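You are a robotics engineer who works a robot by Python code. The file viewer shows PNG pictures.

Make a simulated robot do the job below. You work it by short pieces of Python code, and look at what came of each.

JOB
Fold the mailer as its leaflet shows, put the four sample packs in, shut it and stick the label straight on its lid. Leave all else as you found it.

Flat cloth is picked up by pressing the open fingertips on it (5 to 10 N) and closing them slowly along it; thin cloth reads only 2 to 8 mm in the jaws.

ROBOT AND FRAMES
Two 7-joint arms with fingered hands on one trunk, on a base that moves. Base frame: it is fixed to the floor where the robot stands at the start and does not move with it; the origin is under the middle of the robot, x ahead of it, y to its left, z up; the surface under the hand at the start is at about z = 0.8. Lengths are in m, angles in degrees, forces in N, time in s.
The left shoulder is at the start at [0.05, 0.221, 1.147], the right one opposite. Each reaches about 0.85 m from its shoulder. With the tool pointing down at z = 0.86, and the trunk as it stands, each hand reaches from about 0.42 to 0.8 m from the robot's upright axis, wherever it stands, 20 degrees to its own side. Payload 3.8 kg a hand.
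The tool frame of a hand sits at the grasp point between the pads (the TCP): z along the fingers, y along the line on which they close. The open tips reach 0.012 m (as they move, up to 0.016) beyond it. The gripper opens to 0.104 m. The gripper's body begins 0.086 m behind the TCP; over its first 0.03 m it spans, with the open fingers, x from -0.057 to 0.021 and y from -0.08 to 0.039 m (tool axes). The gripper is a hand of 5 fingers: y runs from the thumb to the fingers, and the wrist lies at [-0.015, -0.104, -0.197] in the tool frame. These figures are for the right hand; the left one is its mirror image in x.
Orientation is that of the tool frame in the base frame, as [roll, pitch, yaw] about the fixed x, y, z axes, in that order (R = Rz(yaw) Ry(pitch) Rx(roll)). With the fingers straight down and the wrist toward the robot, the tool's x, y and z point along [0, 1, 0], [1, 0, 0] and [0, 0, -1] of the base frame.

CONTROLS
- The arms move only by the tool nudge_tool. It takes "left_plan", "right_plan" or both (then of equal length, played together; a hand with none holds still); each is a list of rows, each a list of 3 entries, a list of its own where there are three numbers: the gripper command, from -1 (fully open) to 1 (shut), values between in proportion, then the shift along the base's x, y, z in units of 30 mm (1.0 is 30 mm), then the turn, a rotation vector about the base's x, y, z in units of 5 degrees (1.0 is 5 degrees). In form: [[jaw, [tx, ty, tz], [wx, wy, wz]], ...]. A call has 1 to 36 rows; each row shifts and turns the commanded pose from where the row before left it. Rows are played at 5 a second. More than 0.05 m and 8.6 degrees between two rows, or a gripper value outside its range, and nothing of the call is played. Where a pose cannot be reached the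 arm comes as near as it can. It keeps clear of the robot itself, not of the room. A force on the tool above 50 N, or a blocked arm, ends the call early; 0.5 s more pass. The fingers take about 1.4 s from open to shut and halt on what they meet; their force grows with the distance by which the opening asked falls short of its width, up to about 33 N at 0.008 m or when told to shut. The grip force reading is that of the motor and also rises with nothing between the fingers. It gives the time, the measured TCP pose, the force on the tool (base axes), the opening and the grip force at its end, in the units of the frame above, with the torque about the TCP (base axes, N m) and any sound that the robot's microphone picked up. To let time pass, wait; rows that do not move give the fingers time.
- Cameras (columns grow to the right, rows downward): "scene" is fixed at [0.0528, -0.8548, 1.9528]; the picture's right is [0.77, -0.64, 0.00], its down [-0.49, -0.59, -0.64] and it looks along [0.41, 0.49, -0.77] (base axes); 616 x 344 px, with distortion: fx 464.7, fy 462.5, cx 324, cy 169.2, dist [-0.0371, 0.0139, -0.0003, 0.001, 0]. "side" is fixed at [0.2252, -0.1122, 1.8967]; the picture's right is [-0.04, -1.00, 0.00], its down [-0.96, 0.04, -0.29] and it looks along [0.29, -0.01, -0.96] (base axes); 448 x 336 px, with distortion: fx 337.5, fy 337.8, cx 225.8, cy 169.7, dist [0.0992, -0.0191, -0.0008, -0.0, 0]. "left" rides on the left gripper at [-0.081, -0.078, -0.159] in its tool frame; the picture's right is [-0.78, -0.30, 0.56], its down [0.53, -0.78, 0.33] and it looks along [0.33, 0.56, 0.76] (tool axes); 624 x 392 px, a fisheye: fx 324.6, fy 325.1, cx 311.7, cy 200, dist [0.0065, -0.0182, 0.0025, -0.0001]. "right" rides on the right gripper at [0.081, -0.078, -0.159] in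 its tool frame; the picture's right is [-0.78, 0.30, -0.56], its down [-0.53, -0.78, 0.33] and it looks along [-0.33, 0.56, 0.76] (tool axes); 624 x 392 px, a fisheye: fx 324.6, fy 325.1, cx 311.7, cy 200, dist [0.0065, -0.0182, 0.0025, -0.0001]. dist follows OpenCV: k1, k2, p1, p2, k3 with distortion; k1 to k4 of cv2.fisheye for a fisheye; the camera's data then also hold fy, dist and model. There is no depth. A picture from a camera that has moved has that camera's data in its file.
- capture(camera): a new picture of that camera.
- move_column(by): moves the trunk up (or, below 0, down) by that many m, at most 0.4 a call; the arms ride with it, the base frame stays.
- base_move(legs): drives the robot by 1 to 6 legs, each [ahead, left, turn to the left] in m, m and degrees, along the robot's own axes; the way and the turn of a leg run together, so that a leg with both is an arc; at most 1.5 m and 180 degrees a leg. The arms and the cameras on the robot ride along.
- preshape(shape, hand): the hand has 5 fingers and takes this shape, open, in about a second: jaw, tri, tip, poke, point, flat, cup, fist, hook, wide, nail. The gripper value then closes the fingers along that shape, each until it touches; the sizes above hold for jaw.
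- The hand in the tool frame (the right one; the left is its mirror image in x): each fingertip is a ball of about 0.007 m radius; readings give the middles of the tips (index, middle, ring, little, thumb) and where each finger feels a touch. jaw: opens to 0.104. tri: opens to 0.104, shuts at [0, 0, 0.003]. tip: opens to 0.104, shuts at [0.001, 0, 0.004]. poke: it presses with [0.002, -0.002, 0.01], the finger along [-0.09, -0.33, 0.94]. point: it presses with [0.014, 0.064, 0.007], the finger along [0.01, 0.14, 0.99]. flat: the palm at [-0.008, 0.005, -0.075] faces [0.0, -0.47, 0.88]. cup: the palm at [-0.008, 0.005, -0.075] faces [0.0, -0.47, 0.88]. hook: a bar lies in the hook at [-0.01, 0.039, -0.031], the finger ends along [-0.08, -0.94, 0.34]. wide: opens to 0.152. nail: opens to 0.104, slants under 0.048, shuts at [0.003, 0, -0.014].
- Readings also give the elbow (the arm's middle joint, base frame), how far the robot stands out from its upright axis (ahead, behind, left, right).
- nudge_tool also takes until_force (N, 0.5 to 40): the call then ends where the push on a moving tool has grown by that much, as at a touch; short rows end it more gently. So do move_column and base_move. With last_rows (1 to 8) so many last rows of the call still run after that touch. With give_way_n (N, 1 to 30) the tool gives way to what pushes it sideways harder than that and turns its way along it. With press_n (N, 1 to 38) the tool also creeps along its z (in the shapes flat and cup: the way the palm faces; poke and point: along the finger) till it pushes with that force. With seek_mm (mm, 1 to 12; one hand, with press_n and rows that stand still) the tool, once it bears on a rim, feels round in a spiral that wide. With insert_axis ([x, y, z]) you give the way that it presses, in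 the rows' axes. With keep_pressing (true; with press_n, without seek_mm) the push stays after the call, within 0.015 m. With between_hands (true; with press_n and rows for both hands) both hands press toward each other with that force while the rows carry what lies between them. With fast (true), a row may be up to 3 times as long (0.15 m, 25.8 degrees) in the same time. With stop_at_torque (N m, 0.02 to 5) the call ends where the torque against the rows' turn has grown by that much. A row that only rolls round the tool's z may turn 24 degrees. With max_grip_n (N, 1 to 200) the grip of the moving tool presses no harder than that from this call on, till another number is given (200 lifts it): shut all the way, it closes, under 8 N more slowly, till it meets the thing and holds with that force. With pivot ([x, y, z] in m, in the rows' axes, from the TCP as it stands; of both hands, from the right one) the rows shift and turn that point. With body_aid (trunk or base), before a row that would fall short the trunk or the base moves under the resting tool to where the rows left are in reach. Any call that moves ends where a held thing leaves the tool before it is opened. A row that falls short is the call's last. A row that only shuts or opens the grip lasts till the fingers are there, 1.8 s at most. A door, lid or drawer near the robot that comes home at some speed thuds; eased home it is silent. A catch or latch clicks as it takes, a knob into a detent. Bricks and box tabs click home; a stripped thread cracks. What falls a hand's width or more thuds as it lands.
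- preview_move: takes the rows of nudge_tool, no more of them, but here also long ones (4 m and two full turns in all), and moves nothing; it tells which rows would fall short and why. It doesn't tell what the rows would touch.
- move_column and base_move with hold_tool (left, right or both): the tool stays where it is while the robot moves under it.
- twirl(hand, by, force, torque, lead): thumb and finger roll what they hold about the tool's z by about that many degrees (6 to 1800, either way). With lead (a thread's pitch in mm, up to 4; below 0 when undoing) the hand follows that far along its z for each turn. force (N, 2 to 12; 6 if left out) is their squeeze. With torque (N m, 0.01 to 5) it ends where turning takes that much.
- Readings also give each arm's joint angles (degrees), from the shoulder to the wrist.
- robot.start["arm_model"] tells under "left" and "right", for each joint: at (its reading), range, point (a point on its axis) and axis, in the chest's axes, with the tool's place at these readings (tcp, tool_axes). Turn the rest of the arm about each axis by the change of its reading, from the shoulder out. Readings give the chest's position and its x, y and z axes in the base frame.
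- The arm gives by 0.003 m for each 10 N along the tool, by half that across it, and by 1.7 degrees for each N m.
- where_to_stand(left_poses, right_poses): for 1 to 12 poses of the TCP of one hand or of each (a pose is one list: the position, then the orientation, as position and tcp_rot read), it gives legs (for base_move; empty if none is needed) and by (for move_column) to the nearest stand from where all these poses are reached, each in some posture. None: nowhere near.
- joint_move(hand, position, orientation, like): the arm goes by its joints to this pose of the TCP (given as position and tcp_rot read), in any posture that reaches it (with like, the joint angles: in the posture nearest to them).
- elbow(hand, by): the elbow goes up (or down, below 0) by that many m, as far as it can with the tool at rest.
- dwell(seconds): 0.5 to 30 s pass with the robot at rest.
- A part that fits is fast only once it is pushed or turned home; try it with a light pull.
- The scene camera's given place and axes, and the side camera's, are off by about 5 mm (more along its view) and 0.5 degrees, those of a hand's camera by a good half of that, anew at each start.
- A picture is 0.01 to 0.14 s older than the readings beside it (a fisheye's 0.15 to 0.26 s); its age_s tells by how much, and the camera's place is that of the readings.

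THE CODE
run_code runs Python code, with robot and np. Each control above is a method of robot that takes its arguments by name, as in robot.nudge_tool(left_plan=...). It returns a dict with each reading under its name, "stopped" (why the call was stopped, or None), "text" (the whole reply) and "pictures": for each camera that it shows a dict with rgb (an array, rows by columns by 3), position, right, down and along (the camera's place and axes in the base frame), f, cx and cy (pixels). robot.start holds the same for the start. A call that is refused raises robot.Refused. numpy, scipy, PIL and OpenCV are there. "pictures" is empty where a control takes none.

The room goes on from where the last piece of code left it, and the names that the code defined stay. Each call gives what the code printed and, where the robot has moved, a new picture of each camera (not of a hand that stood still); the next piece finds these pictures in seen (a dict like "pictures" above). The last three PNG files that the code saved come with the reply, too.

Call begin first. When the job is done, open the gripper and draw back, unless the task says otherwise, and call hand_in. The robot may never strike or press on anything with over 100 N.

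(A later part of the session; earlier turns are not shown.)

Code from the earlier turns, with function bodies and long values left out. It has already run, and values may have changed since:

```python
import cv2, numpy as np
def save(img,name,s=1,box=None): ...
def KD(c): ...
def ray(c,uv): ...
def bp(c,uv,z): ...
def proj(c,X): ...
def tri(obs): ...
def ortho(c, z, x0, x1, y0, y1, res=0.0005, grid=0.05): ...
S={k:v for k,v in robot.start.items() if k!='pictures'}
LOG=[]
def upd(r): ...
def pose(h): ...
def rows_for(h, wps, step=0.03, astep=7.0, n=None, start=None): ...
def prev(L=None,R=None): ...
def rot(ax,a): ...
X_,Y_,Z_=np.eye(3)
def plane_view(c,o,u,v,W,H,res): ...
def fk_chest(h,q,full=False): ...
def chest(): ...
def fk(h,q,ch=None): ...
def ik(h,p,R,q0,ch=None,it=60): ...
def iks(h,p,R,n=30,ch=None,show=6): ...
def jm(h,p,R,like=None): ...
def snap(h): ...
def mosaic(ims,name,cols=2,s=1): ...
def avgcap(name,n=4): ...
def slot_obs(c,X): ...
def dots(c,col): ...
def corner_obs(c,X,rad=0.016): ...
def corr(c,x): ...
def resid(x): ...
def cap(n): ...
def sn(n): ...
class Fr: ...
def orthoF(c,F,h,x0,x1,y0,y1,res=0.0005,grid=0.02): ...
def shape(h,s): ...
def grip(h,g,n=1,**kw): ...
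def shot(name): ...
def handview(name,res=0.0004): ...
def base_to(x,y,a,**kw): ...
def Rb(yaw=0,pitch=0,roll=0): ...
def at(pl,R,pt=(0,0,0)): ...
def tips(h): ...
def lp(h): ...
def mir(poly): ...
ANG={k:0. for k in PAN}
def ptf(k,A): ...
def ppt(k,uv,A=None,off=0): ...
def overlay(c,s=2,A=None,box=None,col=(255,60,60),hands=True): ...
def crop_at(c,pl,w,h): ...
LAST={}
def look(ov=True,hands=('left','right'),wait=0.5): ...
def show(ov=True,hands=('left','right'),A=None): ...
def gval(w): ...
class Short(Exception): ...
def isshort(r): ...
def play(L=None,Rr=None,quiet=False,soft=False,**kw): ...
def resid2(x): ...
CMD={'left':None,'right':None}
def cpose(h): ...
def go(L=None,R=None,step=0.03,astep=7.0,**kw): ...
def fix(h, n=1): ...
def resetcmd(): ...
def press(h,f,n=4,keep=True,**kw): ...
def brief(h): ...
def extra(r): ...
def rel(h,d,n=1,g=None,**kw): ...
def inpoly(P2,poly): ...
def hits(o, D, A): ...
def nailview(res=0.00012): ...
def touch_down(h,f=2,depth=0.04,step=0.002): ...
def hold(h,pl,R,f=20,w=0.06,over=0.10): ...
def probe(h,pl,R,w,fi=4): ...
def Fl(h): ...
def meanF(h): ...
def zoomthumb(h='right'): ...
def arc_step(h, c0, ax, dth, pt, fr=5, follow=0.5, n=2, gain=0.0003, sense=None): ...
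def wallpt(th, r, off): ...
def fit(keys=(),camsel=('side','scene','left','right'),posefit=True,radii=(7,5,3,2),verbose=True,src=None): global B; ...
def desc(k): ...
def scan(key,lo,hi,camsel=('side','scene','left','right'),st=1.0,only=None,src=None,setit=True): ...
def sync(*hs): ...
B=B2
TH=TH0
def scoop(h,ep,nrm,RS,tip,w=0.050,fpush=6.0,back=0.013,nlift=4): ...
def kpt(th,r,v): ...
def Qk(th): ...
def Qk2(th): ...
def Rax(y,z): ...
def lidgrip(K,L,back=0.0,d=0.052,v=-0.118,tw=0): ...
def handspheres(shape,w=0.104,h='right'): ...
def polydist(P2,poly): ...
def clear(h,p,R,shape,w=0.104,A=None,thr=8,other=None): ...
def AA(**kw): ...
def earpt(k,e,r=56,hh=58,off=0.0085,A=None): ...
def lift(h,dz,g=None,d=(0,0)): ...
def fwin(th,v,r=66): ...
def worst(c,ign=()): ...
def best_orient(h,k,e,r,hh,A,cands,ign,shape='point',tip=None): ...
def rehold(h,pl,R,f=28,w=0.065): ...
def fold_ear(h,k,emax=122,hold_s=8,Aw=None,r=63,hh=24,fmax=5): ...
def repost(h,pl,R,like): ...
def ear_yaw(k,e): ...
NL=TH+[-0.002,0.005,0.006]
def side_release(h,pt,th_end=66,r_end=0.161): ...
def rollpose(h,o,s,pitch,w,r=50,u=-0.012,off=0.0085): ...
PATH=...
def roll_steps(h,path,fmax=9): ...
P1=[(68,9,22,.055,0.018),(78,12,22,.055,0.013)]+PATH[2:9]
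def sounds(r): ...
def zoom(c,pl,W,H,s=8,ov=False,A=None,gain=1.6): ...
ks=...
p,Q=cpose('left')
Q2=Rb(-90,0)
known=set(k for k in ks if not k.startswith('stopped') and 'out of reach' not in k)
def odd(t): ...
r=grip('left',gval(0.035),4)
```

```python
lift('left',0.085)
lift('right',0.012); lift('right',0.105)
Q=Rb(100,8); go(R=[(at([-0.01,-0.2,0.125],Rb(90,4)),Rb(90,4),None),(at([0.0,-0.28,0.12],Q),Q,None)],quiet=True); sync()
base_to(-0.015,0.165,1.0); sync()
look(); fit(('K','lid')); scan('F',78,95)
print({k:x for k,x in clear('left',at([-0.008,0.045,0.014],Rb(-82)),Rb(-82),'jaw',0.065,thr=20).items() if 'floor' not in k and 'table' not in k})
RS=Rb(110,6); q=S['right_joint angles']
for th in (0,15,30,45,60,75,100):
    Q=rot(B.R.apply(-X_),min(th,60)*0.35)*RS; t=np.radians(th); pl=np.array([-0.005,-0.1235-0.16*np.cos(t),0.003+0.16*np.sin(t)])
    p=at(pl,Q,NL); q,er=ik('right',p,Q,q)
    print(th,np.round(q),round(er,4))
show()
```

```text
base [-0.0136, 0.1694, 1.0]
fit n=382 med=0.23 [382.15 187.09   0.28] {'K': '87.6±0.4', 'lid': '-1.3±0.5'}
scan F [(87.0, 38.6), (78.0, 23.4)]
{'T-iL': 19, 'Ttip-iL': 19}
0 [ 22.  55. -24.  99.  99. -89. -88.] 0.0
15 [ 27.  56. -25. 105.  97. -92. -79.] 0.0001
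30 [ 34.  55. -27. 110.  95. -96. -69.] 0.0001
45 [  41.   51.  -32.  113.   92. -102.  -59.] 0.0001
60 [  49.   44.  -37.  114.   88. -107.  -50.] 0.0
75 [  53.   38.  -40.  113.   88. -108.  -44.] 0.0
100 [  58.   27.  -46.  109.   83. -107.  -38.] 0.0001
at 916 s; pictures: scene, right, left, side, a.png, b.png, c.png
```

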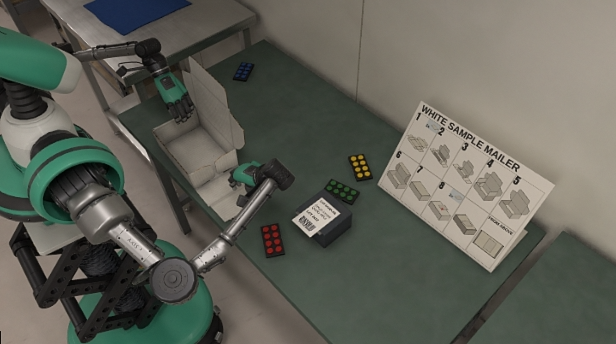

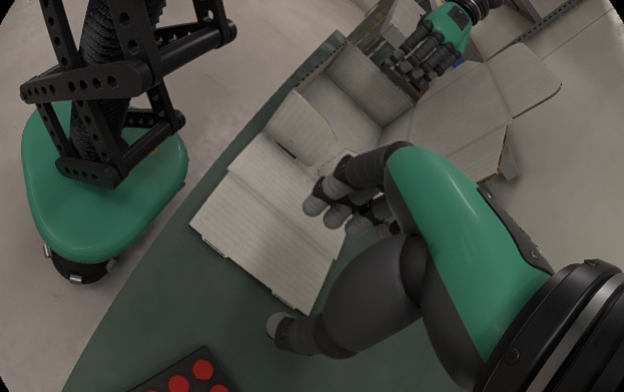

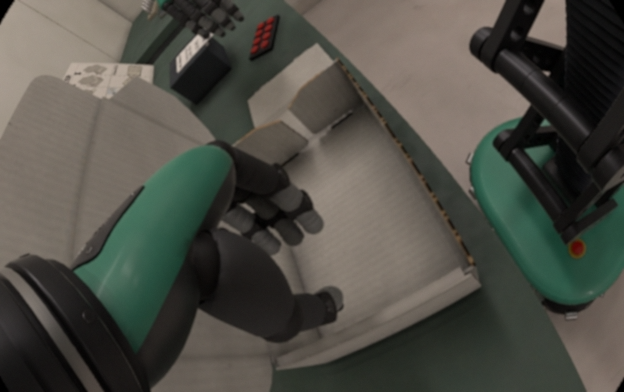

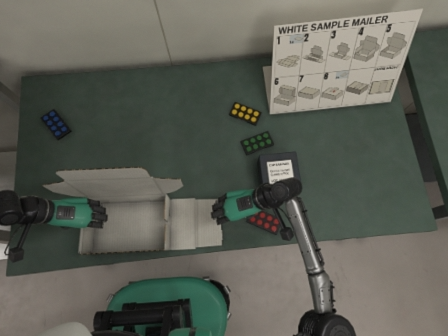

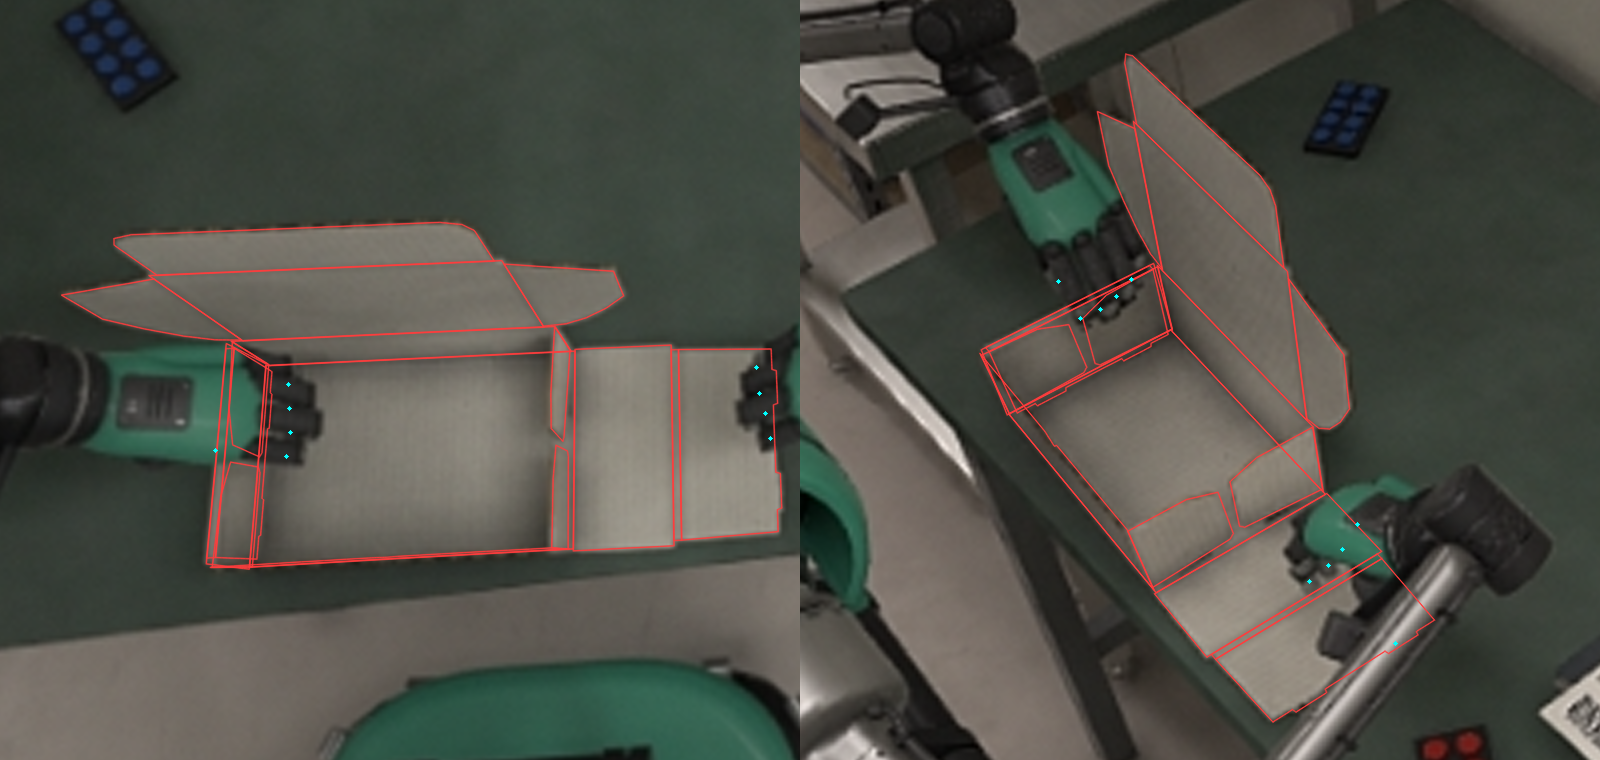

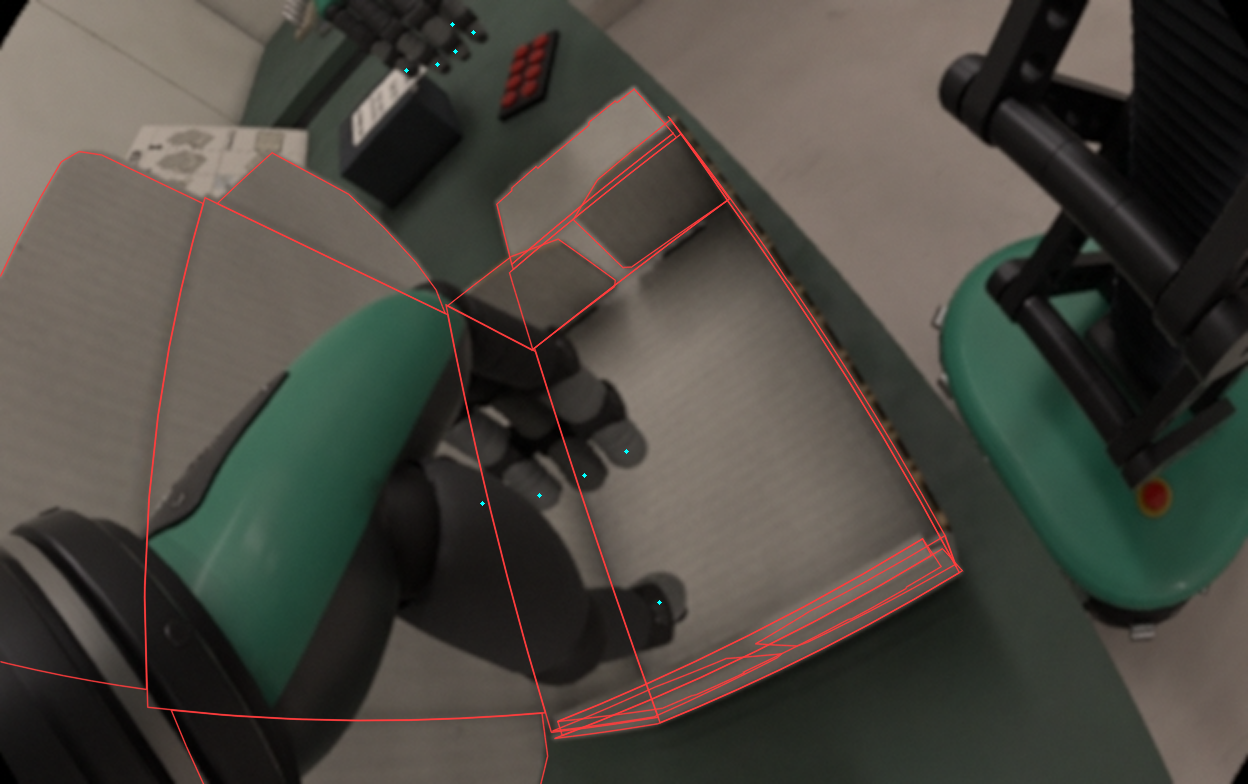

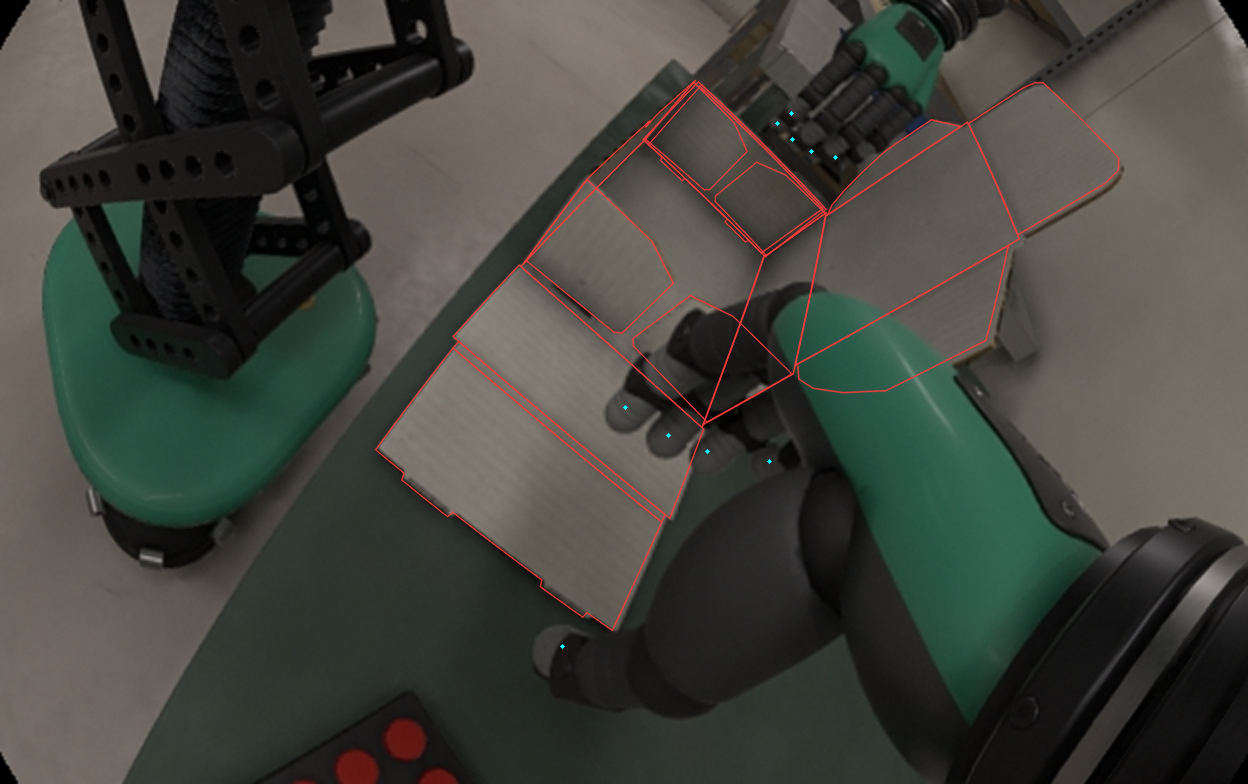

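```python
hold('left',[-0.008,0.045],Rb(-82),28,0.065,over=0.125)
shape('right','nail')
look(); fit(('K','lid'))
RS=Rb(110,6)
scoop('right',[-0.003,-0.284,0],[0,1,0],RS,TH,fpush=6.0)
for i in range(7):
    th,fr_,ft=arc_step('right',[0,-0.1235,0.001],[-1,0,0],3,NL,fr=3.5,follow=0.45)
    if fr_<0.5: break
brief('right')
ANG['oR']=th-7; ANG['sR']=8; ANG['iR']=8
look(); fit(('oR','sR'),posefit=False); show()
```

```text
STOPPED stopped in row 6 (left hand): the force on the tool changed by as much as was asked; the c
  L loc=[-8.6 43.1 13.2] ypr=[-82.3   0.3   0.6] F=[-1.5  2.2 27.3] T=[0.14, 0.08, -0.01] open=0.0636 gf=0.1 q=[ 44  48 -57 115  74 -61 -31]
     idx [-9.4  4.2  8.5] thb [-14.1  83.8  10. ] touch {'i': [-13, 0, 2], 'm': [5, 6, 1], 'T': [-18, 88, 2]}
right nail 0.1034 [[-0.0002, 0.0584, 0.0023], [-0.0087, -0.0048, -0.0421], [-0.025, -0.0074, -0.0528], [-0.0365, -0.0101, -0.0561], [-0.0005, -0.0585, 0.0012]]
fit n=374 med=0.23 [381.28 187.22   0.37] {'K': '86.7±0.4', 'lid': '-0.2±0.5'}
  STOPPED stopped in row 8 (right hand): the force on the tool changed by as much as was asked; the 
  R loc=[  -9.4 -255.2   -0.5] ypr=[110.3   5.9   0.1] F=[ 1.  -5.8  2.5] T=[-0.03, -0.04, -0.03] open=0.0498 gf=0.1 q=[ 24  52 -24  98  97 -90 -88]
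     idx [ -20.9 -226.7   14.9] thb [   1.6 -288.3    9.2] touch {'T': [3, -283, 3]}
  R loc=[ -10.2 -256.9    4.4] ypr=[110.1   5.7  -0.2] F=[-0.1 -3.7  0.1] T=[0.0, 0.01, -0.04] open=0.0502 gf=0.1 q=[ 24  53 -24  98  98 -91 -87]
     idx [ -21.7 -228.3   19.7] thb [   0.9 -289.3   14.2] touch {'T': [0, -283, 8]}
th 3.0 r 160.2 Fr 4.6 Ft 0.2
th 5.9 r 161.0 Fr 3.6 Ft -0.1
th 9.5 r 160.7 Fr 4.5 Ft 0.3
th 12.0 r 160.2 Fr 1.8 Ft 0.5
th 14.9 r 160.1 Fr 0.1 Ft 1.0
  R loc=[  -8.8 -247.2   44. ] ypr=[109.8  -0.2   2.2] F=[ 1.1 -1.8 -0.4] T=[0.0, 0.01, 0.03] open=0.0504 gf=0.0 q=[ 29  54 -25 105  95 -94 -77]
     idx [ -20.1 -217.1   56.1] thb [   2.  -277.5   57.7] touch {'T': [2, -274, 50]}
fit n=343 med=0.20 [381.27 187.22   0.37] {'oR': '12.4±0.9', 'sR': '3.2±1.9'}
at 946 s; pictures: scene, right, left, side, a.png, b.png, c.png
```

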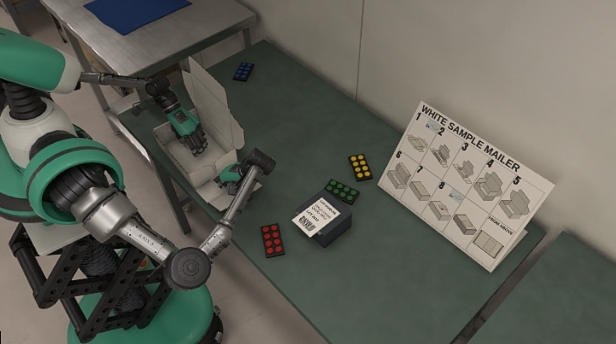

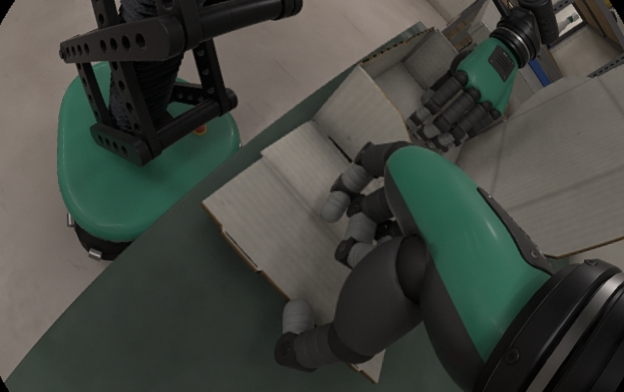

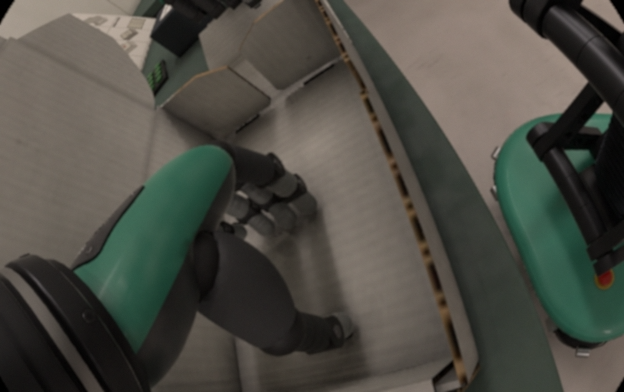

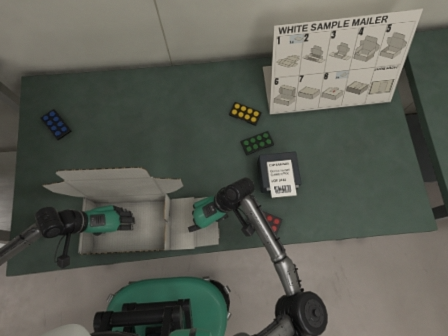

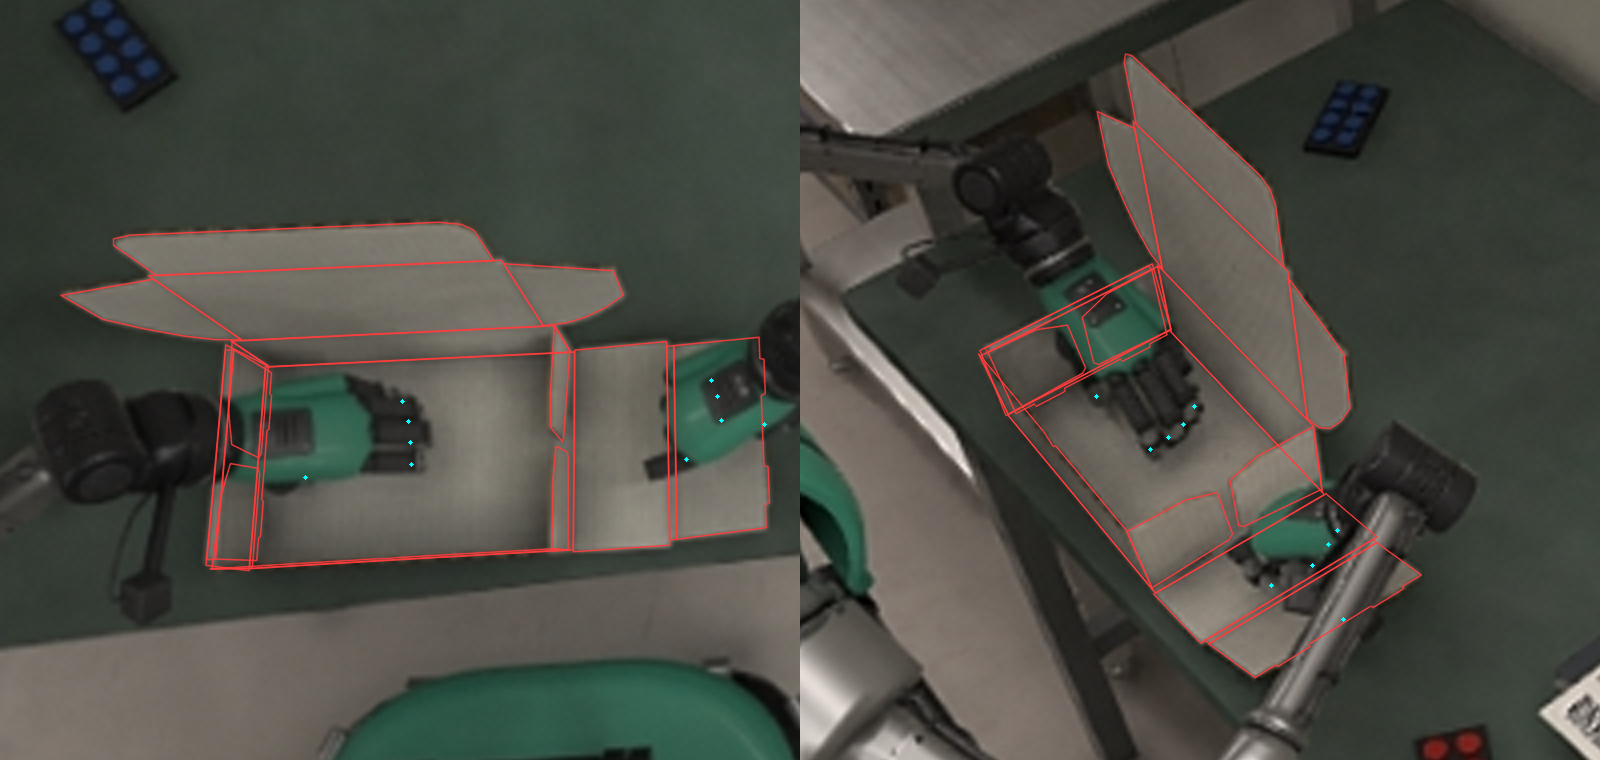

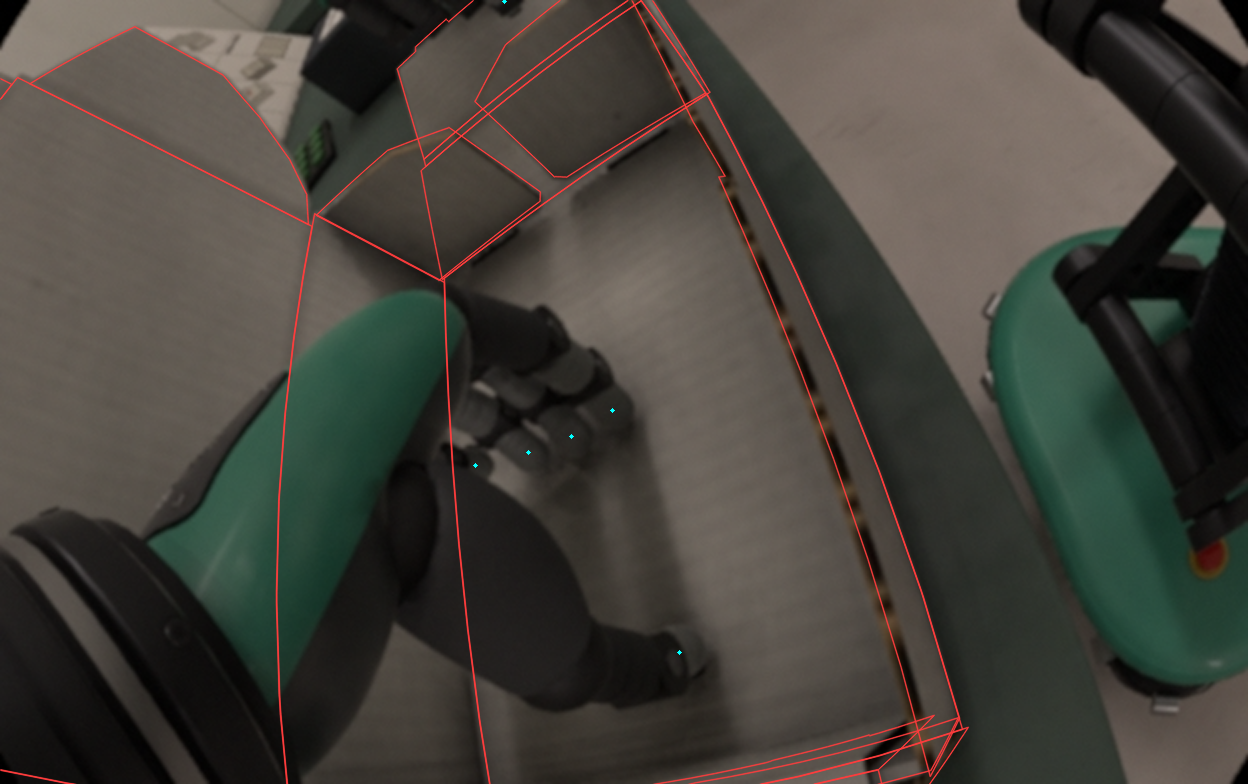

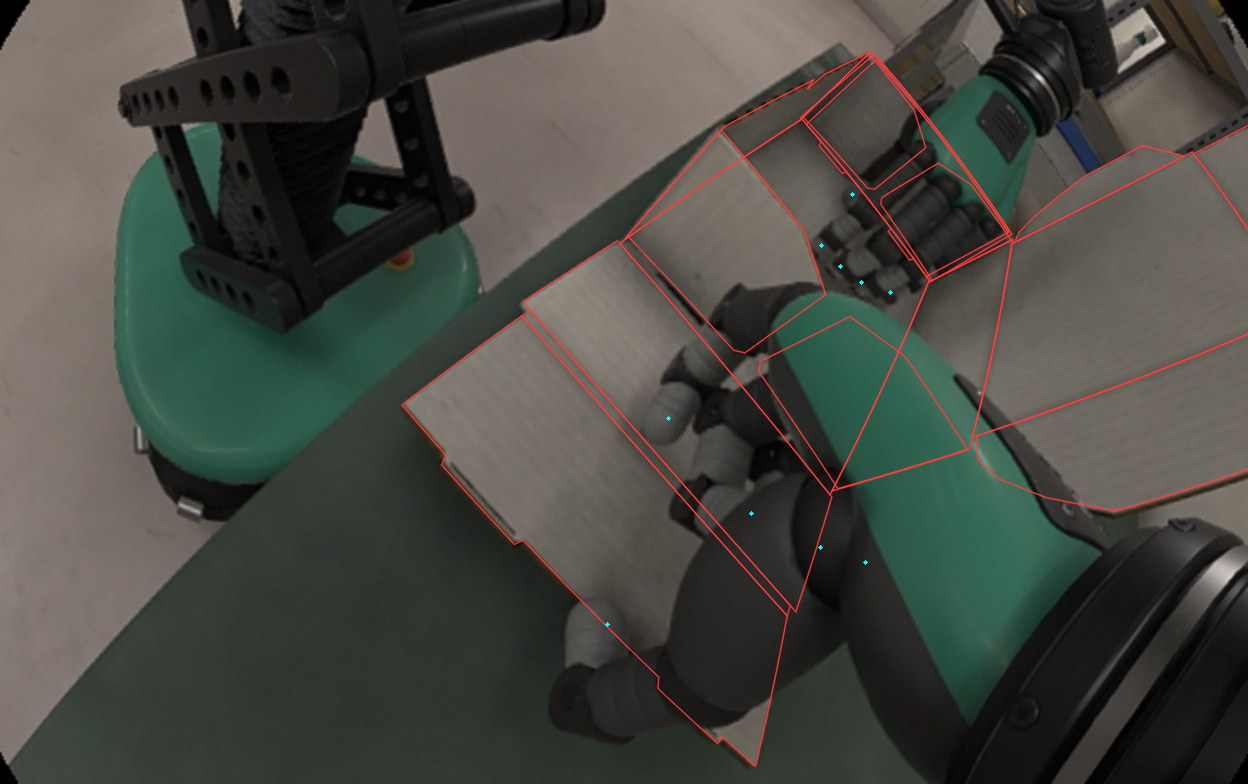

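```python
def cur_th(h,pt):
    sg=1 if h=='left' else -1; p,Q=pose(h); x=B.l(p+Q.apply(pt)); return np.degrees(np.arctan2(x[2]-0.001,sg*x[1]-0.1235))
good=True; miss=0
while cur_th('right',NL)<102:
    t=cur_th('right',NL)
    th,fr_,ft=arc_step('right',[0,-0.1235,0.001],[-1,0,0],3 if t<24 else 4,NL,fr=3.0 if t<24 else (2.0 if t<62 else 1.5),follow=0.45 if t<24 else (0.3 if t<62 else -0.05),gain=0.00025)
    tc=LOG[-1].get('right_touch'); miss=miss+1 if (tc is None or tc[4] is None) else 0
    p,Q=pose('right'); c={k:v for k,v in clear('right',p,Q,'nail',0.05,thr=8).items() if 'lid' in k or 'dR' in k or 'tuck' in k}
    if miss>=2 or ft>4 or c: good=False; print('stop',c); break
brief('right')
if good:
    upd(robot.dwell(seconds=6)); CMD['right']=None
    side_release('right',NL)
    Q=Rb(90,10); go(R=[(at([-0.012,-0.27,0.205],Q),Q,None)],quiet=True); sync('right')
    shape('right','jaw'); grip('right',gval(0.055),3)
    ANG['oR']=66; ANG['sR']=5; ANG['iR']=4
look(); scan('oR',0,90); scan('sR',-5,30); fit(('oR','sR','K','lid')); show()
```

```text
th 18.6 r 158.1 Fr 2.4 Ft 0.7
th 21.1 r 159.8 Fr 2.6 Ft 0.6
th 24.4 r 157.4 Fr 2.5 Ft 0.8
th 28.5 r 157.3 Fr 1.0 Ft 0.9
th 32.2 r 158.8 Fr 1.0 Ft 0.9
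th 36.5 r 156.9 Fr 0.3 Ft 0.8
th 41.1 r 157.9 Fr 1.2 Ft 0.5
th 44.7 r 157.3 Fr 2.2 Ft 0.7
th 48.5 r 157.5 Fr 1.2 Ft 0.7
th 53.1 r 157.5 Fr 1.0 Ft 1.0
th 56.3 r 157.4 Fr 1.6 Ft 0.9
th 60.0 r 156.9 Fr 2.9 Ft 0.8
th 64.5 r 157.1 Fr 1.3 Ft 0.9
th 68.8 r 157.4 Fr 1.6 Ft 0.6
th 73.2 r 158.9 Fr 0.6 Ft 0.7
th 76.9 r 157.5 Fr 3.4 Ft 0.7
th 80.4 r 157.5 Fr 2.0 Ft 0.1
th 85.6 r 157.9 Fr 1.6 Ft 0.5
th 89.5 r 158.1 Fr 1.4 Ft 0.4
th 86.5 r 157.7 Fr 1.4 Ft 0.4
th 82.9 r 157.5 Fr 0.6 Ft 0.9
th 79.2 r 156.7 Fr 0.4 Ft 1.4
  R loc=[ -7.9 -59.3 137.7] ypr=[110.6 -12.3   7. ] F=[ 0.4 -1.3  1.2] T=[-0.03, -0.01, -0.02] open=0.0499 gf=0.0 q=[  63   29  -53  106   87 -100  -39]
     idx [-19.3 -27.3 142.8] thb [  3.1 -86.2 157.4] touch {'T': [6, -83, 147]}
  R loc=[  -9.7 -164.5  134.7] ypr=[110.5 -12.3   6.9] F=[ 0.5 -0.9  0.1] T=[0.02, 0.03, 0.0] open=0.0505 gf=0.1 q=[  57   46  -45  112   93 -102  -49]
     idx [ -21.1 -132.4  139.8] thb [   1.3 -192.1  153.9] touch {}
right jaw 0.0957 [[0.0063, 0.057, 0.0049], [-0.0099, 0.0556, 0.0047], [-0.0284, 0.0512, 0.0022], [-0.0439, 0.0458, -0.0136], [0.0007, -0.0581, 0.0016]]
  R loc=[ -13.  -270.7  204.4] ypr=[90.  10.1  0. ] F=[-0.2 -0.5  0. ] T=[0.01, 0.0, -0.02] open=0.0544 gf=0.0 q=[ 36  83 -24 114 129 -76 -65]
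     idx [ -19.  -237.4  206.8] thb [ -12.9 -304.3  195.1] touch {}
scan oR [(66.0, 22.9), (49.0, 13.1), (55.0, 11.6)]
scan sR [(6.0, 16.4), (15.0, 10.2), (28.0, 7.6)]
fit n=259 med=0.21 [380.82 186.12   0.41] {'oR': '63.8±0.9', 'sR': '11.6±1.7', 'K': '86.7±0.5', 'lid': '-0.2±0.6'}
at 991 s; pictures: scene, right, side, a.png, b.png, c.png
```

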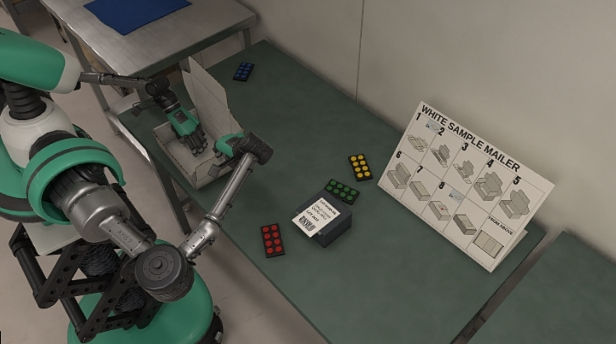

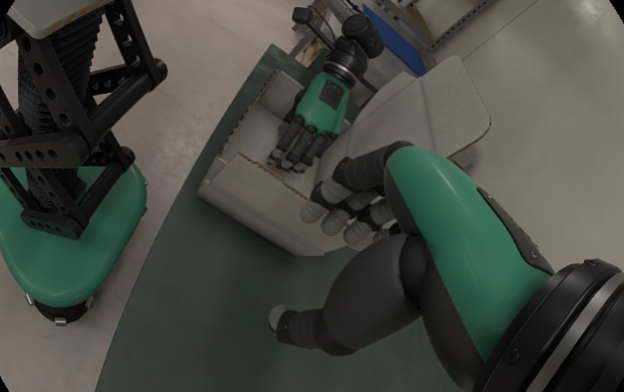

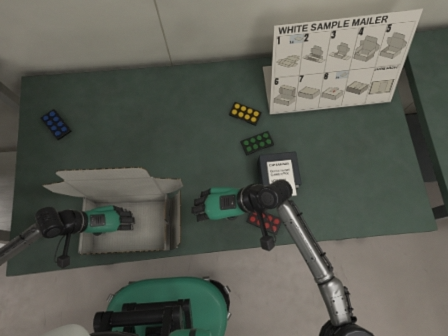

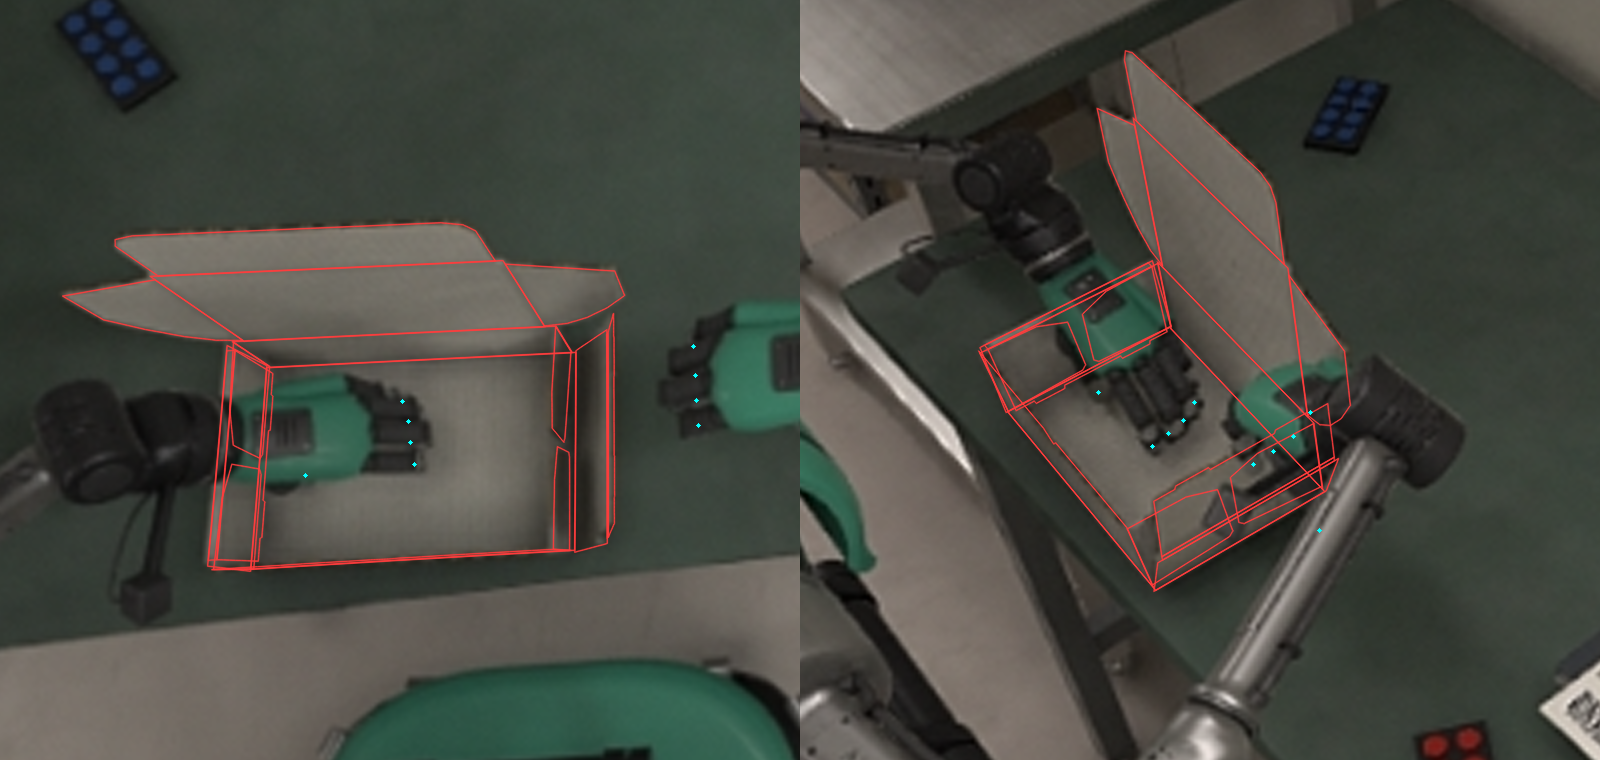

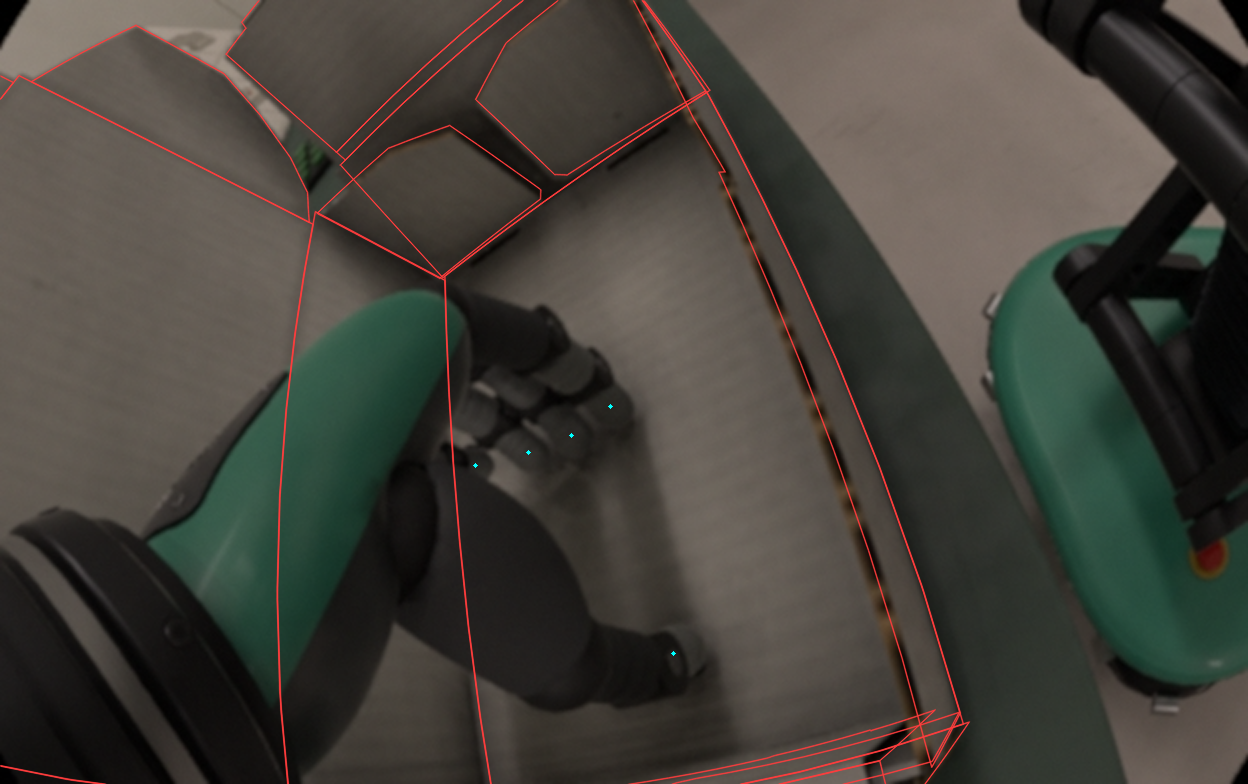

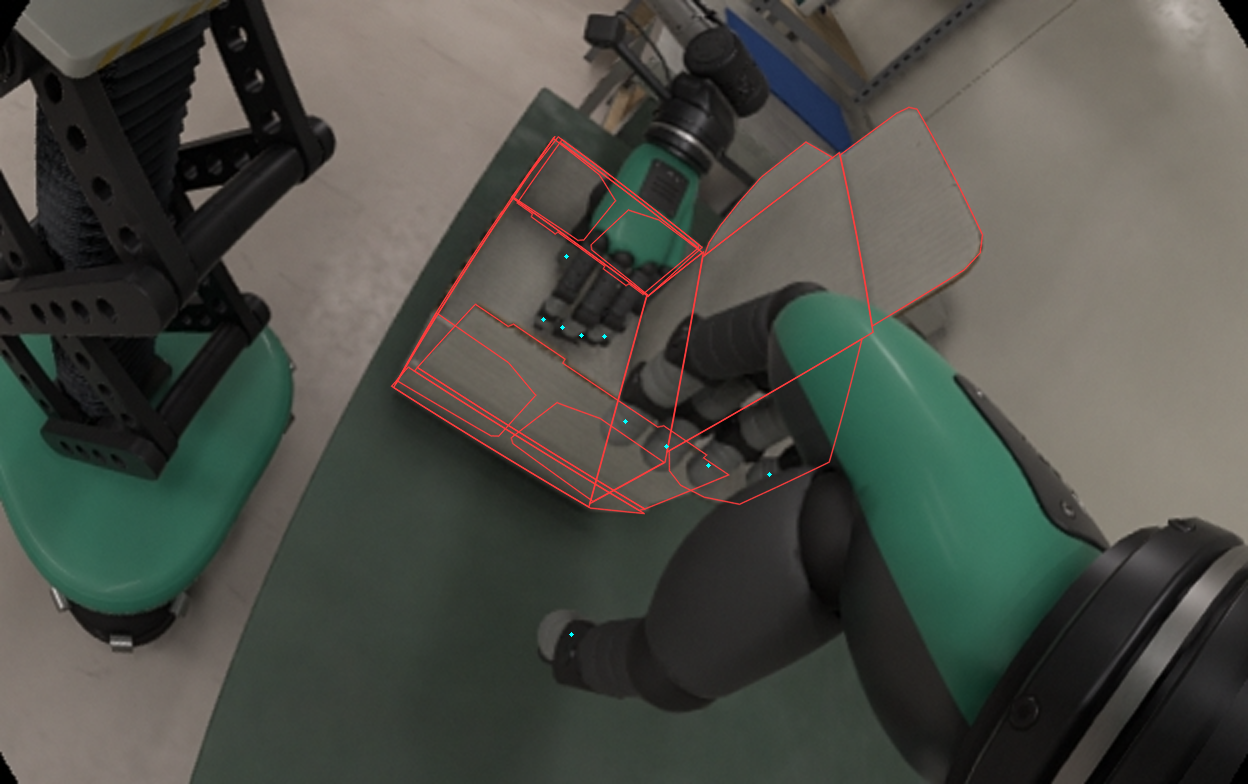

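```python
B=Fr(0.3813,0.1870,0.37,0.8)
p,Q,A=rollpose('right',67,10,22,.055,off=0.035)
go(R=[(p+[0,-0.01,0.05],Q,None),(p,Q,None)],quiet=True); sync('right')
ok=roll_steps('right',P1+PATH[9:11])
print(ok)
if ok:
    Q=Rb(90,0)
    r=go(R=[(at([-0.012,-0.1125,0.047],Q),Q,gval(0.028),4)],quiet=True,max_grip_n=25); brief('right')
    r=go(R=[(at([-0.012,-0.116,0.046],Q),Q,gval(0.021),4)],quiet=True); brief('right')
ANG.update(oR=89,sR=80,iR=80)
look(ov=False); save(zoom(LAST['left'],[0.0,-0.1,0.02],240,170,6),'b.png')
```

```text
68 9 [ 0.7 -0.5 -0.3]  0.0548 []
78 12 [-0.4  0.   1.1] m 0.0548 []
88 20 [ 0.8 -0.7 -0.6] m 0.0544 []
90 35 [ 0.1 -1.4  0.3] im 0.0535 []
90 50 [-0.2 -3.6  2.1] i 0.0547 []
90 65 [ 0.1 -0.9  1.7] i 0.0553 []
90 80 [ 1.2 -0.6  2.8] m 0.0554 []
90 95 [ 0.8 -1.1  1.9] m 0.0546 []
90 110 [0.2 0.8 0.9] m 0.0532 []
90 125 [1.3 1.2 2.2] m 0.0482 []
90 140 [ 0.3 -0.9  3.2] imrT 0.0379 []
True
  R loc=[ -12.7 -114.3   48.9] ypr=[89.9 -0.   0.2] F=[-0.6 -4.   4.8] T=[-0.01, -0.01, -0.02] open=0.0250 gf=5.1 q=[ 47  55 -54 118  87 -66 -41]
     idx [-18.9 -97.2  46.2] thb [ -13.3 -130.2   47.6] touch {'i': [-19, -103, 44], 'm': [-2, -102, 43], 'T': [-13, -124, 47]}
  R loc=[ -12.4 -115.2   47. ] ypr=[89.8  0.4 -0.1] F=[-0.1  3.   6.6] T=[0.06, -0.02, 0.0] open=0.0210 gf=4.9 q=[ 47  56 -54 118  87 -65 -41]
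     idx [-17.8 -98.2  43.1] thb [ -12.5 -130.8   43.6] touch {'i': [-19, -103, 42], 'm': [-1, -104, 42], 'r': [16, -104, 45], 'T': [-12, -125, 44]}
at 1008 s; pictures: scene, right, side, a.png, c.png, b.png
```

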